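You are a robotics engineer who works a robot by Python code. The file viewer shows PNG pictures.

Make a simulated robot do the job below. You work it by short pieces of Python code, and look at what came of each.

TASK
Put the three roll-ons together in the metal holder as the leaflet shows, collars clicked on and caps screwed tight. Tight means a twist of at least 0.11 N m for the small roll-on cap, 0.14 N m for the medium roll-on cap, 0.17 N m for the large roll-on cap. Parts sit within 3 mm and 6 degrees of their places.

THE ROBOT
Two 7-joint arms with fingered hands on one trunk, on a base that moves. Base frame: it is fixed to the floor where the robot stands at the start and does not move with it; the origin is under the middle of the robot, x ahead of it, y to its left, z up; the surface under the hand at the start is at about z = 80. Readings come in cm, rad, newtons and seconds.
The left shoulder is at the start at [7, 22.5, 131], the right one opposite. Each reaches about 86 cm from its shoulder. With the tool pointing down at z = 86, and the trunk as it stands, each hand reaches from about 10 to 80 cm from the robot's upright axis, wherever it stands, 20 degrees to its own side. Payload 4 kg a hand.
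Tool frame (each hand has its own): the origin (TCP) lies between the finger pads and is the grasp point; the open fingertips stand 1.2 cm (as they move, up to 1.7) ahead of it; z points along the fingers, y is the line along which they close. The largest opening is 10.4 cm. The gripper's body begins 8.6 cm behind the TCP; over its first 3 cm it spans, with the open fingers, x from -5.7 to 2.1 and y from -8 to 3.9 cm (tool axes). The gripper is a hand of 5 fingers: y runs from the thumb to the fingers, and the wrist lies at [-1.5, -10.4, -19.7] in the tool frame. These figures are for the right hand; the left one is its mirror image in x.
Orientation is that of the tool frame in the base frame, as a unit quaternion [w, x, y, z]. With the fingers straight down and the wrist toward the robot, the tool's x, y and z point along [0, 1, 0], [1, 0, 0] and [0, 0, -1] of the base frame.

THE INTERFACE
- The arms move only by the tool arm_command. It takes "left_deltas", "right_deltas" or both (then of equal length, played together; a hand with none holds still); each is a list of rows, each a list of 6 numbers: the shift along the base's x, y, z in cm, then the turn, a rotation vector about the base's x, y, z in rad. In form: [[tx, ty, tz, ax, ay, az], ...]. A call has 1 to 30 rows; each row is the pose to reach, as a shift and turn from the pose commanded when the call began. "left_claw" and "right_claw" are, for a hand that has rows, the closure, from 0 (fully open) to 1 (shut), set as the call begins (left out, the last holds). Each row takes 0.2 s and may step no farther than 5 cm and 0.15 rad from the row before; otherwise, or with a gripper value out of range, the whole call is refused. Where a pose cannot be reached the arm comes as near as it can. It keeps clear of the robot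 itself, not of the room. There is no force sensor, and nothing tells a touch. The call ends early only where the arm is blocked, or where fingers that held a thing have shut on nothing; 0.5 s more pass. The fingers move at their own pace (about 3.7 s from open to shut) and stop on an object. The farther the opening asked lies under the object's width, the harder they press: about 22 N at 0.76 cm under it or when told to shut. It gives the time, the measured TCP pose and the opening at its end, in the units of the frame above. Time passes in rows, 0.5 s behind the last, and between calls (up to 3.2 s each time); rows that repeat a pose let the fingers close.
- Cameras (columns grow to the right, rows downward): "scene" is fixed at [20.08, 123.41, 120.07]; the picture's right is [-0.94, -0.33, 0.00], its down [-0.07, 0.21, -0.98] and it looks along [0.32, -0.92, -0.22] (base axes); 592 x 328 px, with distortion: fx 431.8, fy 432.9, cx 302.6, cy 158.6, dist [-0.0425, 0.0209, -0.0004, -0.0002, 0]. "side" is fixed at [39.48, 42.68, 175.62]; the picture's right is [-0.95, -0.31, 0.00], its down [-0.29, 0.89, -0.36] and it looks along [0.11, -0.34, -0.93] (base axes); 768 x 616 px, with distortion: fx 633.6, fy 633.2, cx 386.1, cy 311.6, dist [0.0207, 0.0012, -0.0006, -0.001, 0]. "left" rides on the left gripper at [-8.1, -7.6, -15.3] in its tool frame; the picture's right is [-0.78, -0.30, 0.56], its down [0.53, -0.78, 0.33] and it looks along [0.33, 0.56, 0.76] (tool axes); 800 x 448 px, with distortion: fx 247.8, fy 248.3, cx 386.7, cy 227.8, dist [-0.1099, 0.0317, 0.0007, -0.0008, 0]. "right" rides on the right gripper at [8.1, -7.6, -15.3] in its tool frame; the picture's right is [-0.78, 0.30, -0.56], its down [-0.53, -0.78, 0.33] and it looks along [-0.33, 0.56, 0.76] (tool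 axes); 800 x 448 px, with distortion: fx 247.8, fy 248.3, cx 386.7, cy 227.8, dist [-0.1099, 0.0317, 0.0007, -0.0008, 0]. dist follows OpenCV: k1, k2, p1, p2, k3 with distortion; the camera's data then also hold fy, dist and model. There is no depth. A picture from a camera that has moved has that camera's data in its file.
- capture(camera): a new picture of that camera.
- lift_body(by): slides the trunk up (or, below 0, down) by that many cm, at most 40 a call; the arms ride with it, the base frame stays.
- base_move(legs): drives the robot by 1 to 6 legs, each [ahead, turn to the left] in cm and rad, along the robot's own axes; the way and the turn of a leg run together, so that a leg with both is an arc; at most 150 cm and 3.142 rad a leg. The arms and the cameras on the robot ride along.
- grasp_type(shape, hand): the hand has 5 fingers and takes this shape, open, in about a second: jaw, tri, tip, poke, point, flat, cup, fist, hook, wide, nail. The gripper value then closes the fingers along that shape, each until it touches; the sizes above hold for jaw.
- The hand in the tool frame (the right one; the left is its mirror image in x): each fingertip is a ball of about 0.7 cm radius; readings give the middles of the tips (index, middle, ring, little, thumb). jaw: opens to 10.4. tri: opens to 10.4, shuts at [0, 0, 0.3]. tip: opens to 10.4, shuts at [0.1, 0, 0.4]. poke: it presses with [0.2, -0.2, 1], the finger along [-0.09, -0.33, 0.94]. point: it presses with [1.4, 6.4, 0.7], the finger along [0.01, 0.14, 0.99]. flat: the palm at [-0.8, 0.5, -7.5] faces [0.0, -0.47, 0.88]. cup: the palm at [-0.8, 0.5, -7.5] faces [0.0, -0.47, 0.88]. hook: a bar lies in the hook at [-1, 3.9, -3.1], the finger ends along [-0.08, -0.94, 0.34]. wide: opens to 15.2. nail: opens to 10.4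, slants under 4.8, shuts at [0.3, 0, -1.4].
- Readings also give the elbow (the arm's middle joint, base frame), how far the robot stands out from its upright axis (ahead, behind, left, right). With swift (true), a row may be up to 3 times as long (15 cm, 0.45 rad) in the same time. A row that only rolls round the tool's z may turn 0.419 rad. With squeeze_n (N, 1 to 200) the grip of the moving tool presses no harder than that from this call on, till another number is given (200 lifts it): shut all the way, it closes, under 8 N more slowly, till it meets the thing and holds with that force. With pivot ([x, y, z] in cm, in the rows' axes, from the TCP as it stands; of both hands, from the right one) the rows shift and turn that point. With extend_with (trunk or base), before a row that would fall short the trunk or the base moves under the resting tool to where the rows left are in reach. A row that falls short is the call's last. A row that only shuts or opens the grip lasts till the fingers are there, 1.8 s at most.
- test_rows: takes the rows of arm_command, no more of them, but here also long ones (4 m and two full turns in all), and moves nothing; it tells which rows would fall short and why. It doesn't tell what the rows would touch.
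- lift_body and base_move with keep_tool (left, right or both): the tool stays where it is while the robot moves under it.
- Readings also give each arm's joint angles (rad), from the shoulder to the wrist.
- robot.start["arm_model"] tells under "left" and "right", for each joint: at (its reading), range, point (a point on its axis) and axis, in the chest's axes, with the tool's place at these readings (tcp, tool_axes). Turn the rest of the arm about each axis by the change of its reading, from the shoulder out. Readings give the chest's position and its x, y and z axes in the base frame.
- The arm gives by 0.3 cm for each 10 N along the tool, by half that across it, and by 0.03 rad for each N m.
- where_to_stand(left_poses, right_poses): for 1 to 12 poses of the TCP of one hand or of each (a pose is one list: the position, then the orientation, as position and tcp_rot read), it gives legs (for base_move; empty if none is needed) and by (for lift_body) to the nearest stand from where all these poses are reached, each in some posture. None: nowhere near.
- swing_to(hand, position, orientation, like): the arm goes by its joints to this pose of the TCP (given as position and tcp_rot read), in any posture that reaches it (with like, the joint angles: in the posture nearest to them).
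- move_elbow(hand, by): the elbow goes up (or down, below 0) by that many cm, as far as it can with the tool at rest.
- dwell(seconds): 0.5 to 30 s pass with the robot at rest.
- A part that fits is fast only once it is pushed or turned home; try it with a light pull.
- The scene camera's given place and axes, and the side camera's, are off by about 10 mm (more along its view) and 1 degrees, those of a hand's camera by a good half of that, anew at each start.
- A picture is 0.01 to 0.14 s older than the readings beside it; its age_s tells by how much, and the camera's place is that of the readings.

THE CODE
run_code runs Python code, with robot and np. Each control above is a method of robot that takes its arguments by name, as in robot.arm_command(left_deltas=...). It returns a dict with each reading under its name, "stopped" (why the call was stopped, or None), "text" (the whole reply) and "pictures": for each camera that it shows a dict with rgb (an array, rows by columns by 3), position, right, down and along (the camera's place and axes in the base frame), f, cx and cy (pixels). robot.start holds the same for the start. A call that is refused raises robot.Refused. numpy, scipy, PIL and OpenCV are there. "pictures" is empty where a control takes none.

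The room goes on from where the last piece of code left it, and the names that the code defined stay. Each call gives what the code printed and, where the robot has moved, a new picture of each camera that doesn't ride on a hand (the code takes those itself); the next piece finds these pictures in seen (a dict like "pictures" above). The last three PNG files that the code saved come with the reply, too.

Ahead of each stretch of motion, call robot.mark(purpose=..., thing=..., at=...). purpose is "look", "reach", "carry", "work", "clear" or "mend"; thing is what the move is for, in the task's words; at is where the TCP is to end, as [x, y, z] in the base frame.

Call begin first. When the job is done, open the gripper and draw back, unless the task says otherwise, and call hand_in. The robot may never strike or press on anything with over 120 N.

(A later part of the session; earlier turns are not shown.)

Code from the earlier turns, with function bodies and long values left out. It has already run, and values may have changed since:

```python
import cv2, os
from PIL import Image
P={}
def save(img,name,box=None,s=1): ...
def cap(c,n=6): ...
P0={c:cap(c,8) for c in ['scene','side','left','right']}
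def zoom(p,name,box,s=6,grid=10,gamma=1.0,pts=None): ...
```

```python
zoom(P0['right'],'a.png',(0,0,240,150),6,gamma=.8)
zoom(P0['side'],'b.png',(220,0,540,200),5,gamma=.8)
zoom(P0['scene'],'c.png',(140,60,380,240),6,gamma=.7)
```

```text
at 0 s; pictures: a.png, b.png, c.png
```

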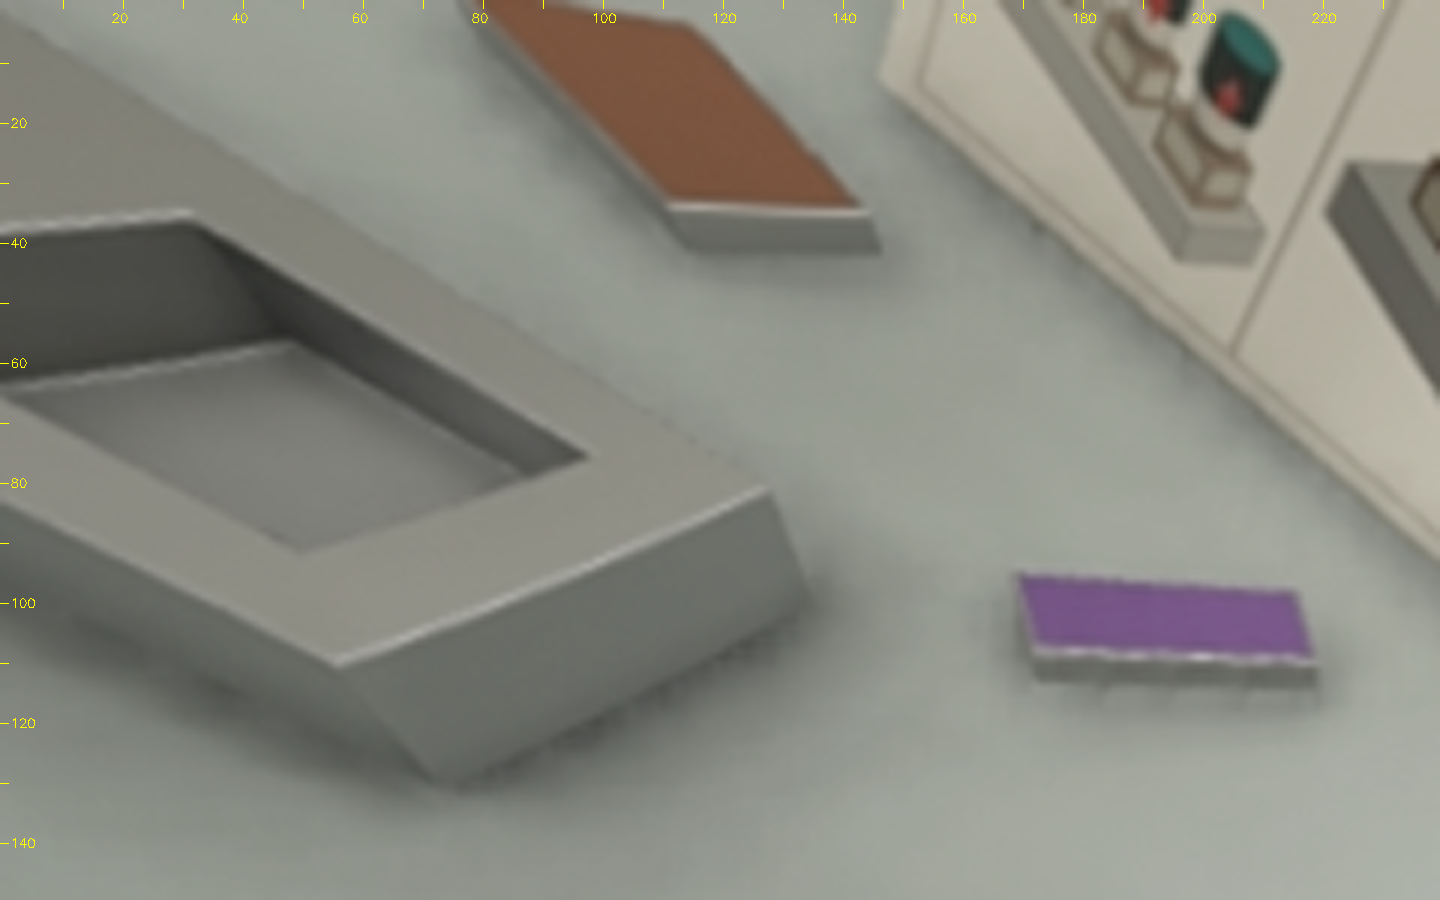

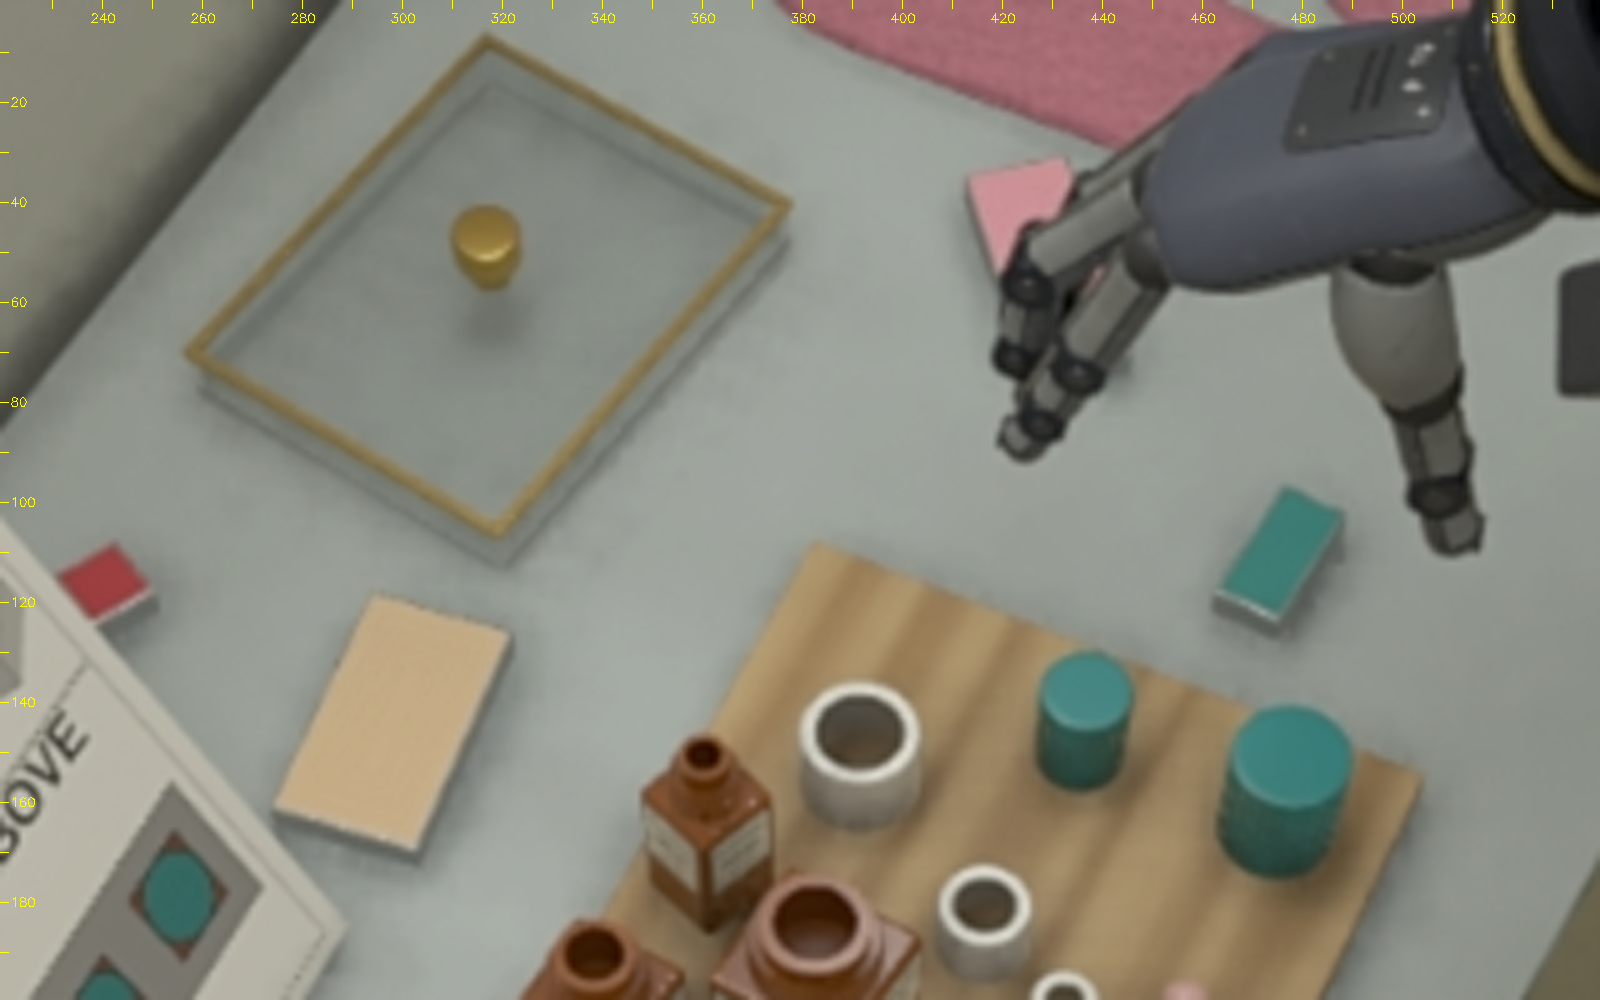

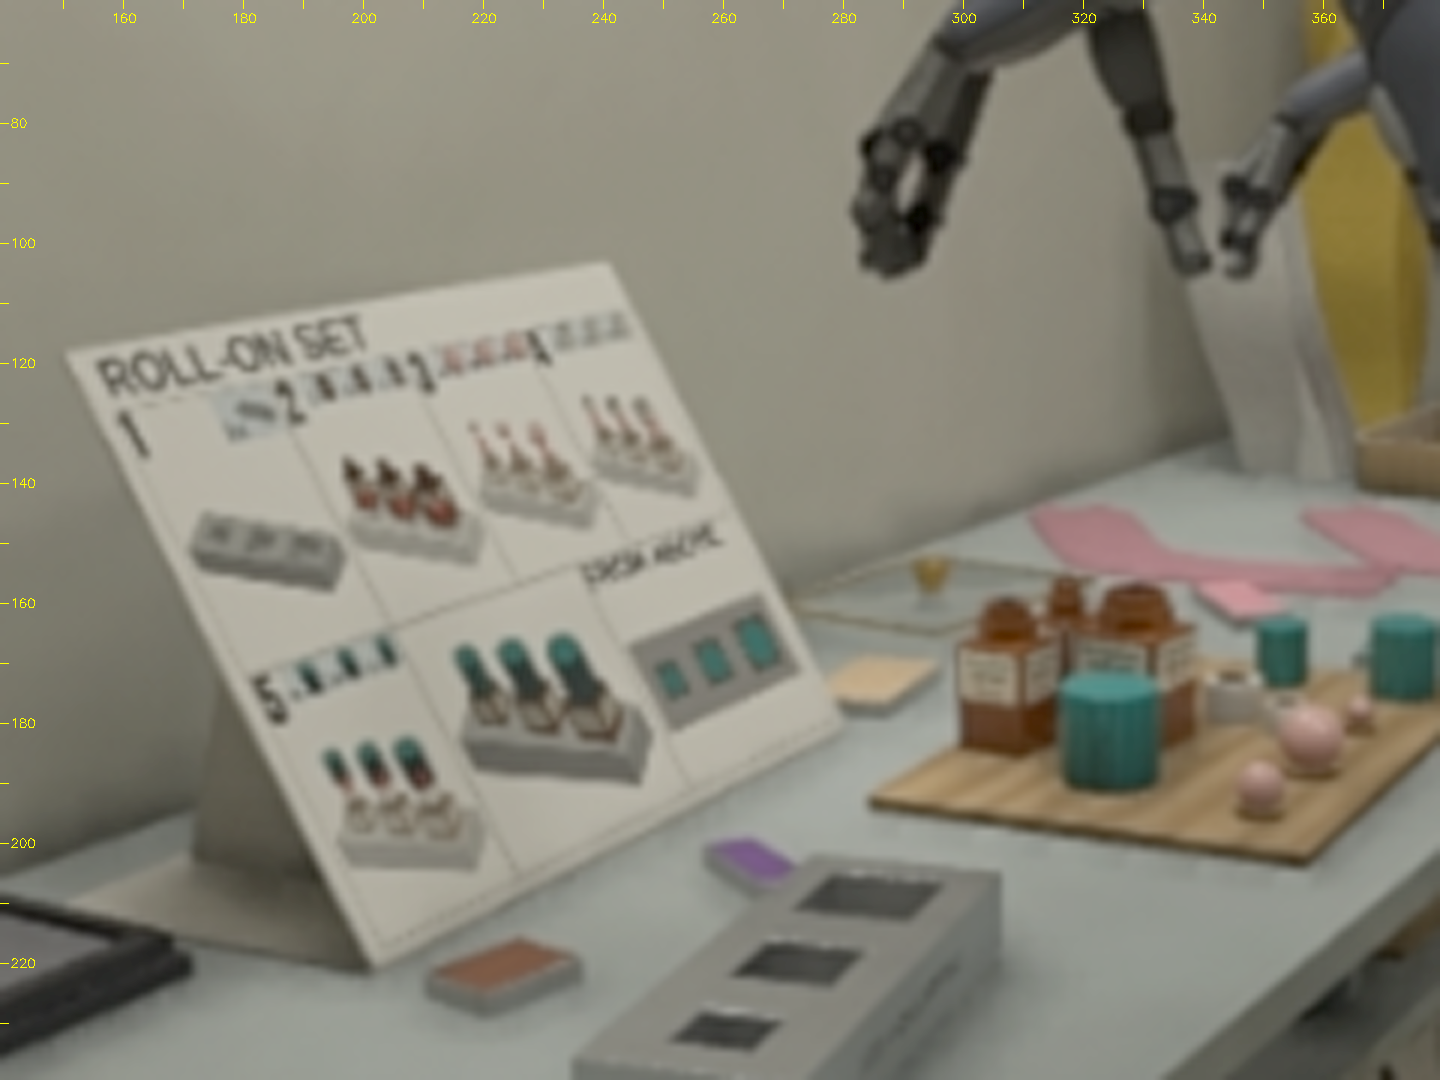

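```python
from scipy.spatial.transform import Rotation as Ro
from scipy.optimize import least_squares
np.set_printoptions(precision=3,suppress=True,linewidth=160)
def q2R(q): return Ro.from_quat([q[1],q[2],q[3],q[0]]).as_matrix()
def R2q(R):
    q=Ro.from_matrix(R).as_quat(); return [q[3],q[0],q[1],q[2]]
def rv(v): return Ro.from_rotvec(v).as_matrix()
def ortho(M):
    u,s,vt=np.linalg.svd(M); return u@vt
V={}
def addview(name,c,p):
    p['cam']=c; p['R0']=ortho(np.array([p['right'],p['down'],p['along']]).T); V[name]=p; return p
for c in P0: addview(c+'0',c,P0[c])
CAL={c:np.zeros(6) for c in P0}
def campose(p,cal=None):
    d=(cal or CAL)[p['cam']]+p.get('d',0)
    return p['position']+p['R0']@d[:3], p['R0']@rv(d[3:])
def projc(p,Xc):
    x=Xc[...,0]/Xc[...,2]; y=Xc[...,1]/Xc[...,2]; k1,k2,p1,p2,k3=p['dist']; r2=x*x+y*y
    k=1+k1*r2+k2*r2*r2+k3*r2**3
    return np.stack([p['f']*(x*k+2*p1*x*y+p2*(r2+2*x*x))+p['cx'],p['fy']*(y*k+p1*(r2+2*y*y)+2*p2*x*y)+p['cy']],-1)
def proj(p,X,cal=None):
    t,R=campose(p,cal); return projc(p,(np.asarray(X,float)-t)@R)
def ray(p,uv,cal=None):
    f=lambda v: projc(p,np.array([v[0],v[1],1.]))-uv
    s=least_squares(f,[(uv[0]-p['cx'])/p['f'],(uv[1]-p['cy'])/p['fy']]).x
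    t,R=campose(p,cal); d=R@np.array([s[0],s[1],1]); return t,d/np.linalg.norm(d)
def onz(p,uv,z):
    t,d=ray(p,np.array(uv,float)); return t+d*(z-t[2])/d[2]
def tri(obs):
    A=np.zeros((3,3));b=np.zeros(3)
    for v,uv in obs:
        t,d=ray(V[v],np.array(uv,float)); M=np.eye(3)-np.outer(d,d); A+=M;b+=M@t
    return np.linalg.solve(A,b)
OBS={}
def ob(v,x0,y0,s,**k):
    for n,(X,Y) in k.items(): OBS.setdefault(n,{})[v]=np.array([(X+.5)/s+x0-.5,(Y+.5)/s+y0-.5])
ob('side0',290,100,6,bdFL=(44,964),bdFR=(557,48),bdNR=(1287,326),mS=(423,305),mM=(292,543),mL=(558,507),coL=(611,277),coM=(761,487),coS=(857,600),caS=(884,229),caM=(1129,307),caL=(497,818),baS=(1001,605))
ob('right0',120,140,5,bdFL=(668,47),bdNL=(27,553),bdFR=(1363,607),bdNR=(1083,1195),mM=(918,176),mL=(909,380),mS=(1131,353),coL=(1167,573),coM=(963,657),coS=(837,725),caL=(629,301),caS=(1188,800),caM=(1086,1017),baM=(306,527),baL=(563,699),baS=(814,871),wFL=(1161,134),wFR=(1327,264),wNR=(1290,343),wNL=(1108,214),lBR=(1052,150))
ob('left0',530,30,5,bdFL=(77,708),bdNL=(515,1334),mM=(490,438),mL=(899,468),mS=(918,221),caL=(519,760),baM=(621,1126),baL=(1100,988),wFL=(293,273),wFR=(575,78),wNR=(731,122),wNL=(402,338),lBR=(287,392))
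ob('side0',220,0,5,wFL=(274,805),wFR=(376,594),wNR=(511,633),wNL=(416,848))
ob('scene0',220,135,8,bdFL=(518,464),bdNL=(1100,545),bdNR=(1343,317),caL=(839,312),caS=(1069,231),caM=(1233,230),baM=(1041,447),baL=(1107,381),baS=(1174,347),mM=(702,203),mL=(874,186),mS=(781,172),hFL=(123,812),hNL=(430,846),hNR=(695,563),hFR=(440,540),
 pSFL=(254,790),pSNL=(366,801),pSNR=(404,762),pSFR=(296,749),pMFL=(335,702),pMNL=(468,715),pMNR=(514,666),pMFR=(386,654),pLFL=(418,613),pLNL=(574,627),pLNR=(620,577),pLFR=(470,566))
ob('left0',360,170,8,hFR=(881,518),hNR=(1090,855),hFL=(96,1005),pLFL=(652,745),pLFR=(848,624),pLNR=(967,827),pLNL=(755,947),pMFL=(399,919),pMFR=(541,833),pMNR=(617,997),pMNL=(464,1083),pSFL=(194,1060),pSFR=(303,996),pSNR=(344,1127),pSNL=(235,1187),
 uFL=(985,139),uFR=(1081,139),uNR=(1033,385),uNL=(935,380),rFL=(337,423),rFR=(497,374),rNR=(508,498),rNL=(344,543),lBL=(352,320))
ob('side0',160,290,6,hFL=(348,1364),hNL=(712,1487),pLFL=(678,706),pLNL=(886,772),pMFR=(648,841),pMNR=(817,895),pMNL=(755,1073),pMFL=(582,1017),pSFR=(551,1153),pSNR=(686,1203),pSNL=(634,1353),pSFL=(492,1306),rFR=(224,577),rNR=(332,663),rNL=(188,825),rFL=(80,735),uFR=(606,72),uFL=(531,115))
ob('right0',0,0,6,hFR=(768,487),hNR=(337,663),pLFL=(190,217),pLFR=(592,457),pLNR=(302,552),uNL=(1018,574),uFL=(1297,592),uFR=(1313,656),uNR=(1036,647),rFR=(864,207),rNR=(670,203),rFL=(688,24),lBL=(880,80))
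ob('scene0',140,60,6,lTL=(66,352),lTR=(608,261),lBR=(843,728),lBL=(374,966))
ob('side0',0,30,4,lTR=(668,50),lBR=(1157,620),lBL=(632,1472))
ob('left0',0,0,2,lTL=(640,201)); ob('right0',0,0,2,lTR=(872,95))
S0=robot.start
def tipw(r,h,i): return np.array(r[h+'_position'])+q2R(r[h+'_tcp_rot'])@np.array(r[h+'_fingertips'][i])
def px(x0,y0,s,X,Y): return np.array([(X+.5)/s+x0-.5,(Y+.5)/s+y0-.5])
KN=[('side0',tipw(S0,'right',4),px(220,0,5,1452,527),1.5),('side0',tipw(S0,'right',0),px(220,0,5,1022,437),1.5),('scene0',tipw(S0,'left',4),px(140,60,6,1190,257),1.)]
for v,X,uv,s in KN: print(v,proj(V[v],X),uv)
cams=['scene','side','left','right']
SIG={'scene':[.7,.7,1.2,.012,.012,.012],'side':[.7,.7,1.2,.012,.012,.012],'left':[.35,.35,.6,.007,.007,.007],'right':[.35,.35,.6,.007,.007,.007]}
def ba():
    global PT
    names=[n for n in OBS if len(OBS[n])>1]
    x0=np.concatenate([CAL[c] for c in cams]+[tri(OBS[n].items()) for n in names])
    def f(x):
        cal={c:x[6*i:6*i+6] for i,c in enumerate(cams)}; X=x[24:].reshape(-1,3); r=[]
        for v in V:
            ii=[i for i,n in enumerate(names) if v in OBS[n]]
            if ii: r.append(((proj(V[v],X[ii],cal)-np.array([OBS[names[i]][v] for i in ii]))/.5).ravel())
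        for v,Xk,uv,s in KN: r.append((proj(V[v],Xk,cal)-uv)/s)
        for c in cams: r.append(cal[c]/SIG[c])
        for pre in (('bd',),('h','p'),('w',)):
            z=np.array([X[i,2] for i,n in enumerate(names) if n.startswith(pre)]); r.append((z-z.mean())/.03)
        return np.concatenate(r)
    s=least_squares(f,x0,loss='soft_l1'); 
    for i,c in enumerate(cams): CAL[c]=s.x[6*i:6*i+6]
    PT=dict(zip(names,s.x[24:].reshape(-1,3))); return s
s=ba(); print(CAL)
for n in PT: print(n,PT[n],{v:np.round(proj(V[v],PT[n])-OBS[n][v],1).tolist() for v in OBS[n]})
for v,X,uv,sg in KN: print(v,proj(V[v],X),uv)
zoom(V['left0'],'a.png',(300,170,450,390),6,gamma=.6,pts=[proj(V['left0'],tipw(S0,'left',i)) for i in range(5)])
zoom(V['right0'],'b.png',(330,170,480,390),6,gamma=.6,pts=[proj(V['right0'],tipw(S0,'right',i)) for i in range(5)])
```

```text
side0 [514.139 106.412] [510. 105.]
side0 [429.014  88.089] [424.  87.]
scene0 [342.545 101.88 ] [337.917 102.417]
{'scene': array([ 0.217, -0.328, -0.321, -0.002,  0.007,  0.01 ]), 'side': array([ 0.363, -0.047, -0.399, -0.004,  0.004, -0.002]), 'left': array([ 0.071, -0.121,  0.33 ,  0.004, -0.006, -0.002]), 'right': array([ 0.074, -0.372,  0.321,  0.001,  0.   ,  0.002])}
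bdFL [66.959  4.139 80.609] {'side0': [-0.2, 0.0], 'right0': [-0.3, 0.4], 'left0': [0.1, -0.2], 'scene0': [-0.2, -0.2]}
bdFR [ 63.169 -29.614  80.609] {'side0': [-0.1, -0.1], 'right0': [-0.1, 0.1]}
bdNR [ 39.491 -26.87   80.611] {'side0': [-0.0, 0.2], 'right0': [0.2, 0.1], 'scene0': [-0.0, 0.2]}
mS [ 61.953 -14.412  88.483] {'side0': [0.0, 0.1], 'right0': [-0.0, -0.0], 'left0': [0.0, -0.0], 'scene0': [-0.2, 0.0]}
mM [62.675 -5.947 89.003] {'side0': [-0.0, 0.2], 'right0': [0.3, -0.2], 'left0': [0.1, 0.2], 'scene0': [-0.1, -0.1]}
mL [56.26  -8.977 89.522] {'side0': [0.2, -0.2], 'right0': [-0.1, 0.2], 'left0': [-0.2, -0.0], 'scene0': [0.0, -0.3]}
coL [ 58.386 -20.2    83.584] {'side0': [0.1, 0.2], 'right0': [0.2, -0.1]}
coM [ 52.296 -15.199  83.095] {'side0': [0.0, 0.0], 'right0': [0.0, -0.0]}
coS [ 48.701 -12.819  82.628] {'side0': [0.0, 0.0], 'right0': [0.0, -0.0]}
caS [ 51.272 -23.658  84.483] {'side0': [0.1, -0.1], 'right0': [-0.0, -0.2], 'scene0': [0.1, 0.1]}
caM [ 43.849 -22.762  85.262] {'side0': [0.2, -0.1], 'right0': [-0.0, -0.1], 'scene0': [-0.0, 0.1]}
caL [55.447 -1.403 86.142] {'side0': [0.3, 0.0], 'right0': [0.2, -0.0], 'left0': [-0.2, -0.0], 'scene0': [0.3, -0.1]}
baS [ 44.791 -14.319  82.086] {'side0': [0.4, -0.2], 'right0': [-0.1, -0.3], 'scene0': [-0.1, 0.2]}
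bdNL [43.375  6.91  80.606] {'right0': [-0.2, 0.2], 'left0': [-0.1, -0.4], 'scene0': [0.1, -0.3]}
baM [46.723  2.034 82.356] {'right0': [-0.1, -0.1], 'left0': [0.1, -0.1], 'scene0': [-0.0, 0.3]}
baL [45.754 -5.9   82.936] {'right0': [-0.1, 0.1], 'left0': [-0.1, -0.2], 'scene0': [0.3, -0.0]}
wFL [ 77.511 -12.516  80.968] {'right0': [-0.4, -0.1], 'left0': [0.2, -0.5], 'side0': [-0.1, 0.1]}
wFR [ 77.336 -22.044  80.969] {'right0': [0.0, -0.4], 'left0': [0.2, 0.1], 'side0': [-0.0, -0.0]}
wNR [ 72.154 -22.018  80.974] {'right0': [0.3, 0.3], 'left0': [-0.0, 0.3], 'side0': [-0.1, -0.1]}
wNL [ 72.186 -12.402  80.971] {'right0': [0.0, -0.1], 'left0': [0.4, -0.0], 'side0': [-0.3, 0.3]}
lBR [73.609 -9.194 80.237] {'right0': [-0.2, 0.8], 'left0': [-0.3, -0.2], 'scene0': [0.0, -0.3], 'side0': [-0.1, -0.0]}
hFL [62.32  45.451 83.484] {'scene0': [0.0, -0.4], 'left0': [0.3, -0.2], 'side0': [0.0, 0.3]}
hNL [53.374 45.294 83.49 ] {'scene0': [-0.1, 0.2], 'side0': [0.0, -0.0]}
hNR [53.916 21.468 83.493] {'scene0': [-0.1, 0.1], 'left0': [-0.2, 0.1], 'right0': [0.0, 0.2]}
hFR [62.813 21.639 83.485] {'scene0': [0.1, -0.0], 'left0': [-0.1, -0.0], 'right0': [0.0, -0.0]}
pSFL [59.648 43.182 83.485] {'scene0': [-0.7, -0.0], 'left0': [-0.2, 0.0], 'side0': [0.4, -0.1]}
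pSNL [56.187 43.121 83.49 ] {'scene0': [-0.2, 0.4], 'left0': [-0.1, 0.3], 'side0': [-0.0, -0.3]}
pSNR [56.317 39.694 83.48 ] {'scene0': [0.7, -0.5], 'left0': [-0.0, -0.0], 'side0': [-0.3, 0.1]}
pSFR [59.742 39.615 83.478] {'scene0': [0.4, -0.7], 'left0': [-0.1, -0.0], 'side0': [-0.1, 0.1]}
pMFL [60.219 36.435 83.486] {'scene0': [-0.6, 0.0], 'left0': [-0.1, 0.2], 'side0': [0.2, -0.1]}
pMNL [55.875 36.368 83.489] {'scene0': [0.0, 0.4], 'left0': [-0.1, 0.3], 'side0': [-0.1, -0.3]}
pMNR [56.01  32.034 83.488] {'scene0': [0.5, 0.1], 'left0': [0.1, 0.0], 'side0': [-0.3, 0.0]}
pMFR [60.325 32.109 83.486] {'scene0': [-0.1, -0.2], 'left0': [0.3, -0.0], 'side0': [-0.1, 0.2]}
pLFL [60.86  28.772 83.492] {'scene0': [-0.8, 0.2], 'left0': [0.1, -0.0], 'side0': [0.1, 0.0], 'right0': [-0.0, 0.1]}
pLNL [55.484 28.673 83.491] {'scene0': [-0.1, 0.6], 'left0': [0.0, 0.4], 'side0': [-0.1, -0.3]}
pLNR [55.667 23.35  83.484] {'scene0': [0.6, 0.0], 'left0': [-0.1, -0.1], 'right0': [0.0, -0.1]}
pLFR [60.993 23.454 83.478] {'scene0': [0.1, -0.5], 'left0': [0.1, -0.0], 'right0': [-0.0, -0.1]}
uFL [71.3   14.725 80.917] {'left0': [0.4, 0.0], 'side0': [-0.7, -0.3], 'right0': [-0.8, 0.1]}
uFR [69.771 12.953 80.937] {'left0': [0.1, 0.1], 'side0': [-0.1, -0.1], 'right0': [-0.1, 0.0]}
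uNR [64.703 17.223 81.106] {'left0': [0.1, 0.4], 'right0': [0.2, -0.2]}
uNL [66.329 19.043 81.016] {'left0': [-0.0, -0.1], 'right0': [-0.0, 0.0]}
rFL [75.397 33.757 80.952] {'left0': [0.1, -0.0], 'side0': [0.1, 0.1], 'right0': [0.1, -0.1]}
rFR [73.762 28.864 80.883] {'left0': [-0.0, -0.1], 'side0': [-0.2, -0.2], 'right0': [-0.3, 0.3]}
rNR [70.142 30.11  80.912] {'left0': [0.0, 0.1], 'side0': [0.3, 0.2], 'right0': [0.3, -0.3]}
rNL [71.906 34.984 80.909] {'left0': [-0.0, -0.2], 'side0': [0.1, 0.1]}
lBL [78.812 32.382 80.23 ] {'left0': [-0.4, 0.0], 'right0': [0.4, -0.1], 'scene0': [0.2, 0.1], 'side0': [0.2, 0.2]}
lTL [ 93.629  30.57  106.074] {'scene0': [0.1, 0.2], 'left0': [-0.1, -0.1]}
lTR [ 88.58  -11.128 106.176] {'scene0': [-0.4, 0.1], 'side0': [0.2, 0.0], 'right0': [0.1, -0.1]}
side0 [508.921 105.09 ] [510. 105.]
side0 [424.244  86.505] [424.  87.]
scene0 [337.968 102.334] [337.917 102.417]
at 0 s; pictures: a.png, b.png
```

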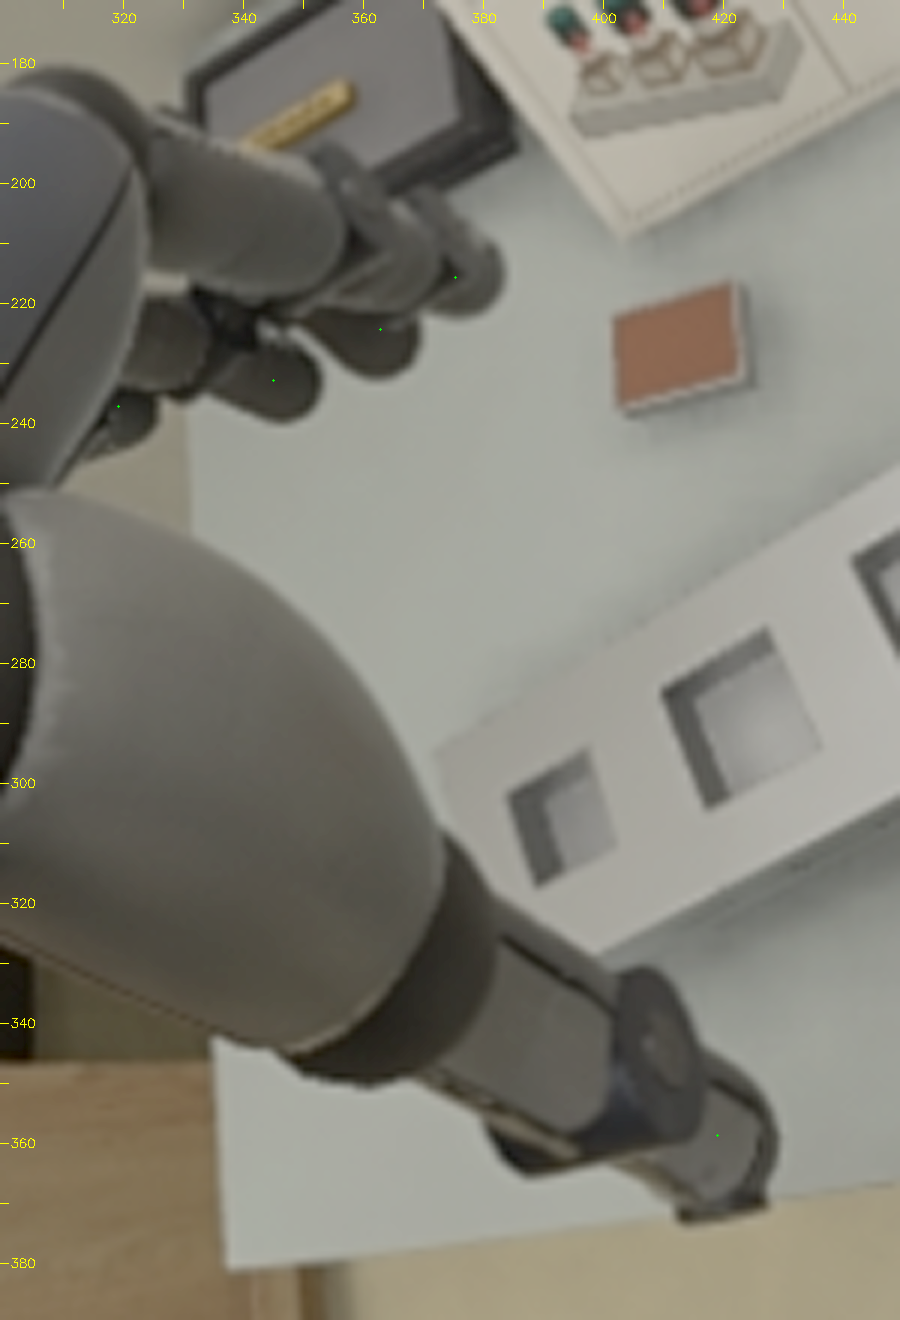

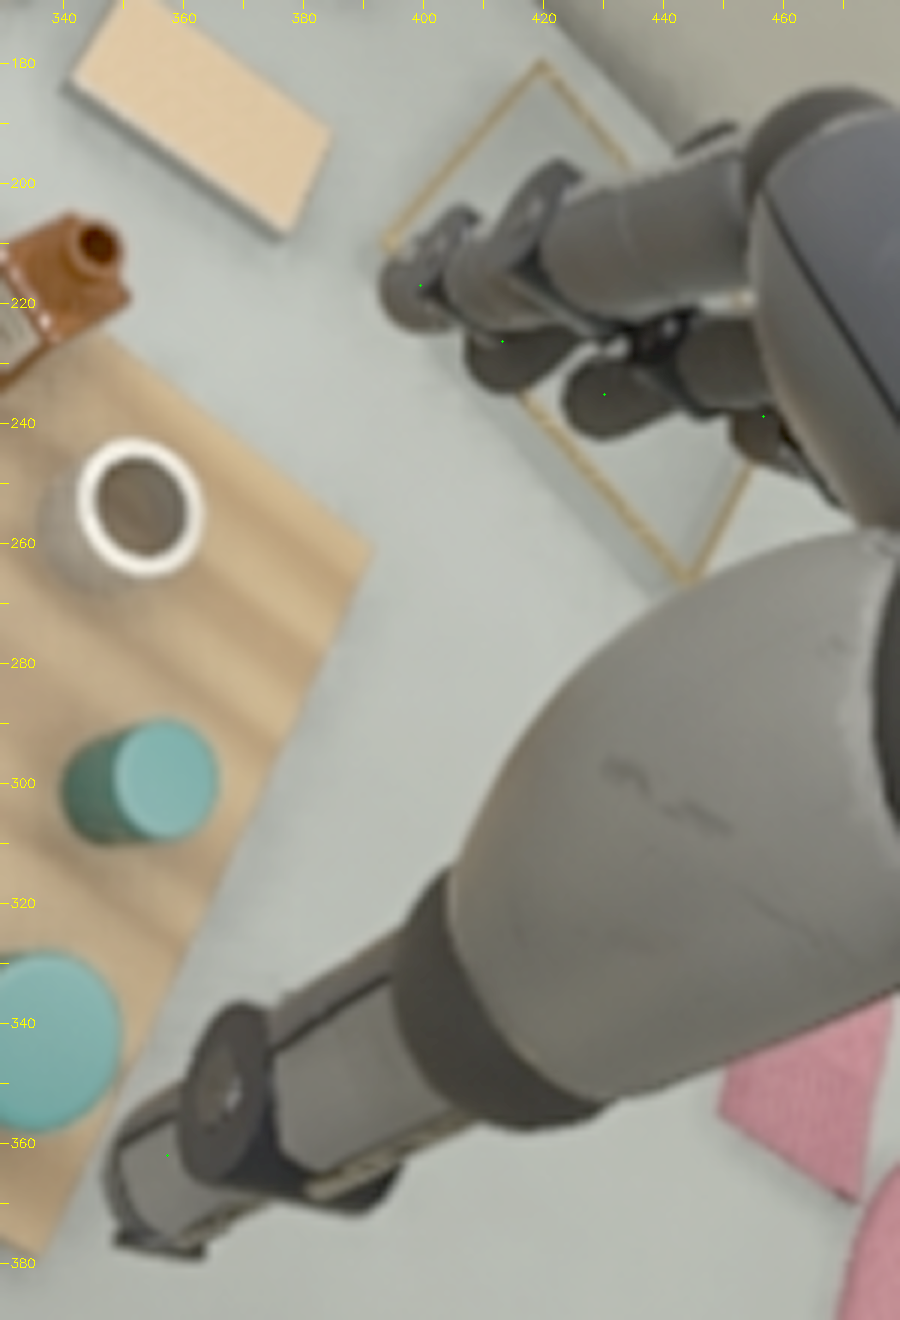

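```python
for i,(X,Y) in {0:(460,274),1:(377,334),2:(279,379),4:(722,1138)}.items(): KN.append(('left0',tipw(S0,'left',i),px(300,170,6,X,Y),1. if i<4 else 3))
for i,(X,Y) in {0:(423,289),1:(507,348),2:(606,396),4:(161,1160)}.items(): KN.append(('right0',tipw(S0,'right',i),px(330,170,6,X,Y),1. if i<4 else 3))
s=ba(); print(CAL)
for n in ['mS','mM','mL','coS','coM','coL','caS','caM','caL','baS','baM','baL','bdFL','hFL']: print(n,PT[n])
for v,X,uv,sg in KN: print(v,proj(V[v],X)-uv)
from scipy.ndimage import map_coordinates
def edgefind(p,uv,n,w=2.0):
    ts=np.arange(-w-1,w+1.01,.125)
    pts=uv[:,None,:]+ts[None,:,None]*n[:,None,:]
    if 'sp' not in p:
        from scipy.ndimage import spline_filter
        p['sp']=[spline_filter(p['rgb'][...,c].astype(float)) for c in range(3)]
    val=np.stack([map_coordinates(p['sp'][c],[pts[...,1],pts[...,0]],order=3,prefilter=False,mode='nearest') for c in range(3)],-1)
    g=np.linalg.norm(val[:,8:]-val[:,:-8],axis=-1); t=ts[4:-4]
    k=np.argmax(g*np.exp(-.5*(t/(w*1.2))**2),1)
    out=[];ok=[]
    for i,kk in enumerate(k):
        while 0<kk<len(t)-1 and (g[i,kk+1]>g[i,kk] or g[i,kk-1]>g[i,kk]): kk+=1 if g[i,kk+1]>g[i,kk] else -1
        out.append(t[kk]); H,W=p['rgb'].shape[:2]; ok.append(0<kk<len(t)-1 and g[i,kk]>5 and 2<uv[i,0]<W-3 and 2<uv[i,1]<H-3)
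    return np.array(out),np.array(ok)
def seg(a,b,n=8,lo=.12,hi=.88):
    a=np.array(a,float);b=np.array(b,float);t=np.linspace(lo,hi,n)[:,None]; return np.hstack([a+t*(b-a),np.tile((b-a)/np.linalg.norm(b-a),(n,1))])
def circ(c,r,a0=0,a1=2*np.pi,n=24,R=np.eye(3)):
    a=np.linspace(a0,a1,n,endpoint=False)+(a1-a0)/n/2; z=0*a
    return np.hstack([np.array(c)+r*np.stack([np.cos(a),np.sin(a),z],1)@R.T,np.stack([-np.sin(a),np.cos(a),z],1)@R.T])
def sph(c,r,t,n=24):
    d=np.array(c)-t;L=np.linalg.norm(d);d/=L;a=np.cross(d,[0,0,1.]);a/=np.linalg.norm(a);b=np.cross(d,a)
    return circ(np.array(c)-d*r*r/L,r*np.sqrt(1-r*r/L/L),n=n,R=np.array([a,b,d]).T)
def cyl(top,r,h,t,R=np.eye(3),parts='tsb'):
    top=np.array(top,float);d=R.T@(t-top);a=np.arctan2(d[1],d[0]);b=np.arccos(min(1,r/np.hypot(d[0],d[1])));o=[]
    if 't' in parts:o.append(circ(top,r,R=R))
    if 'b' in parts:o.append(circ(top-h*R[:,2],r,a-b,a+b,12,R=R))
    if 's' in parts:
        for s in(-1,1):
            e=top+r*R@np.array([np.cos(a+s*b),np.sin(a+s*b),0]);o.append(seg(e,e-h*R[:,2],5))
    return np.vstack(o)
def box(top,w,h,R,t):
    top=np.array(top,float);c=[top+R@np.array([sx,sy,0])*w/2 for sx,sy in[(1,-1),(1,1),(-1,1),(-1,-1)]];dz=-h*R[:,2]
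    vis=[np.dot((c[i]+c[(i+1)%4])/2-top,t-c[i])>0 for i in range(4)];o=[]
    for i in range(4):
        a,b=c[i],c[(i+1)%4]
        e=seg(a+dz,b+dz) if vis[i] else seg(a,b)
        o.append(e)
        if vis[i]!=vis[i-1]: o.append(seg(a,a+dz))
    return np.vstack(o)
def measure(p,E,w,mask=None):
    uv=proj(p,E[:,:3]);tg=proj(p,E[:,:3]+.01*E[:,3:])-uv;tg/=np.linalg.norm(tg,axis=1)[:,None];n=tg[:,::-1]*[1,-1]
    d,ok=edgefind(p,uv,n,w)
    if mask is not None: ok&=mask(p,uv)
    return uv+d[:,None]*n,n,ok
def efit(model,x0,views,sig=None,ws=(2.5,1.8,1.2),mask=None,show=None):
    x=np.array(x0,float);x0=x.copy();sig=np.array(sig if sig is not None else [1.]*len(x))
    for w in ws:
        M={v:measure(V[v],model(x,campose(V[v])[0]),w,mask) for v in views}
        def f(x):
            r=[(x-x0)/sig*.3]
            for v in views:
                q,n,ok=M[v];E=model(x,campose(V[v])[0])
                r.append(((proj(V[v],E[:,:3])-q)*n).sum(1)[ok] if len(E)==len(q) else np.ones(ok.sum())*5)
            return np.concatenate(r)
        s=least_squares(f,x,loss='cauchy',f_scale=.4);x=s.x
    if show: showfit(model,x,views,show)
    return x,round(float(np.median(abs(s.fun[len(x):]))),2)
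def tiles(model,x,views,size=420):
    T=[]
    for v in views:
        p=V[v];uv=proj(p,model(x,campose(p)[0])[:,:3]);c=(uv.min(0)+uv.max(0))/2;hw=(uv.max(0)-uv.min(0)).max()*.65+4;s=size/2/hw
        A=np.array([[s,0,size/2-s*c[0]],[0,s,size/2-s*c[1]]]);im=cv2.warpAffine(p['rgb'],A,(size,size),flags=cv2.INTER_CUBIC);im=(255*(im/255.)**.75).astype(np.uint8)
        for q in uv: cv2.circle(im,tuple(np.round((q*s+A[:,2])*16).astype(int).tolist()),24,(0,255,0),-1,cv2.LINE_AA,4)
        cv2.putText(im,v,(4,14),0,.5,(255,255,0),1);T.append(im)
    return np.hstack(T)
def showfit(model,x,views,name,size=420): Image.fromarray(tiles(model,x,views,size)).save(name)
Rz=lambda a: rv([0,0,a])
ZB=PT['bdFL'][2]
for k,pts in dict(M=[(201,609),(326,665),(403,571)],L=[(435,578),(587,657),(686,524)],S=[(351,351),(428,402),(506,354)]).items():
    q=[onz(V['side0'],px(290,100,6,*a),PT['m'+k][2]-2) for a in pts];print(k,q,[ (np.linalg.norm(q[i+1]-q[i]),np.degrees(np.arctan2(*(q[i+1]-q[i])[1::-1]))) for i in range(2)],(q[0]+q[2])/2)
```

```text
{'scene': array([ 0.219, -0.346, -0.274, -0.002,  0.007,  0.01 ]), 'side': array([ 0.349, -0.071, -0.389, -0.005,  0.004, -0.002]), 'left': array([ 0.029, -0.129,  0.343,  0.004, -0.006, -0.002]), 'right': array([ 0.041, -0.429,  0.312,  0.001,  0.   ,  0.002])}
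mS [ 61.958 -14.336  88.522]
mM [62.679 -5.88  89.043]
mL [56.27  -8.908 89.562]
coS [ 48.717 -12.745  82.678]
coM [ 52.309 -15.122  83.143]
coL [ 58.394 -20.118  83.629]
caS [ 51.287 -23.572  84.529]
caM [ 43.872 -22.679  85.308]
caL [55.456 -1.341 86.185]
baS [ 44.811 -14.245  82.134]
baM [46.739  2.091 82.403]
baL [45.773 -5.836 82.983]
bdFL [66.956  4.2   80.657]
hFL [62.314 45.48  83.529]
side0 [-0.817 -0.084]
side0 [ 0.483 -0.697]
scene0 [ 0.142 -0.012]
left0 [-0.3    0.564]
left0 [ 0.92  -0.871]
left0 [-0.492  0.143]
left0 [-0.146 -0.378]
right0 [-0.024  0.   ]
right0 [-0.359 -0.487]
right0 [0.011 0.397]
right0 [ 1.563 -0.025]
M [array([64.853, -4.35 , 87.043]), array([61.113, -3.8  , 87.043]), array([60.112, -7.161, 87.043])] [(np.float64(3.7796482726063916), np.float64(171.6340189769003)), (np.float64(3.506936409979735), np.float64(-106.58851155269559))] [62.483 -5.756 87.043]
L [array([59.109, -6.938, 87.562]), array([54.51 , -5.938, 87.562]), array([ 53.254, -10.639,  87.562])] [(np.float64(4.7066608367070915), np.float64(167.7286839829247)), (np.float64(4.866774474242321), np.float64(-104.95657031568248))] [56.182 -8.789 87.562]
S [array([ 63.887, -13.599,  86.522]), array([ 61.332, -12.715,  86.522]), array([ 59.79 , -14.864,  86.522])] [(np.float64(2.704446437916823), np.float64(160.90474360597642)), (np.float64(2.6446115199616638), np.float64(-125.64829568378747))] [ 61.839 -14.232  86.522]
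at 0 s; pictures: none, as the robot has not moved
```

```python
def botm(x,t):  # x,y,yaw,w,hbody,htop,rin
    return np.vstack([box([x[0],x[1],ZB+x[4]],x[3],x[4],Rz(x[2]),t),circ([x[0],x[1],ZB+x[5]],x[6])])
B={};ims=[]
for k,yaw,w,hb,ri in[('S',-.45,3.0,6,.55),('M',-.22,3.8,6.4,.9),('L',-.23,4.8,6.7,1.3)]:
    m=PT['m'+k]
    B[k],e=efit(botm,[m[0],m[1],yaw,w,hb,m[2]-ZB,ri],['side0','right0','left0'],ws=(3,2.5,1.8,1.2));print(k,B[k],np.degrees(B[k][2]),e)
    ims.append(tiles(botm,B[k],['side0','right0','left0','scene0']))
Image.fromarray(np.vstack(ims)).save('a.png')
def rect(c,w,l,R):
    q=[np.array(c)+R@np.array([sx*w,sy*l,0])/2 for sx,sy in[(1,-1),(1,1),(-1,1),(-1,-1)]]
    return np.vstack([seg(q[i],q[(i+1)%4]) for i in range(4)])
def holm(x,t): # x,y,z,yaw,W,L, yS,wS,yM,wM,yL,wL
    R=Rz(x[3]);return np.vstack([rect(x[:3],x[4],x[5],R)]+[rect(x[:3]+R[:,1]*x[6+2*i],x[7+2*i],x[7+2*i],R) for i in range(3)])
Hd,e=efit(holm,[58.1,33.5,83.53,.022,8.9,23.8,7.95,3.45,.78,4.3,-7.4,5.3],['side0','left0','right0','scene0']);print(Hd,e)
showfit(holm,Hd,['side0','left0'],'b.png',800)
```

```text
S [ 62.032 -14.414  -0.513   3.033   5.811   7.802   0.631] -29.411427865055554 0.29
M [62.715 -5.919 -0.218  4.001  6.25   8.543  1.072] -12.496978895537879 0.33
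L [56.349 -8.956 -0.26   4.983  6.725  8.76   1.371] -14.912210561181396 0.19
[58.118 33.49  83.522  0.018  8.906 23.889  7.965  3.511  0.798  4.406 -7.38   5.391] 0.18
at 0 s; pictures: a.png, b.png
```

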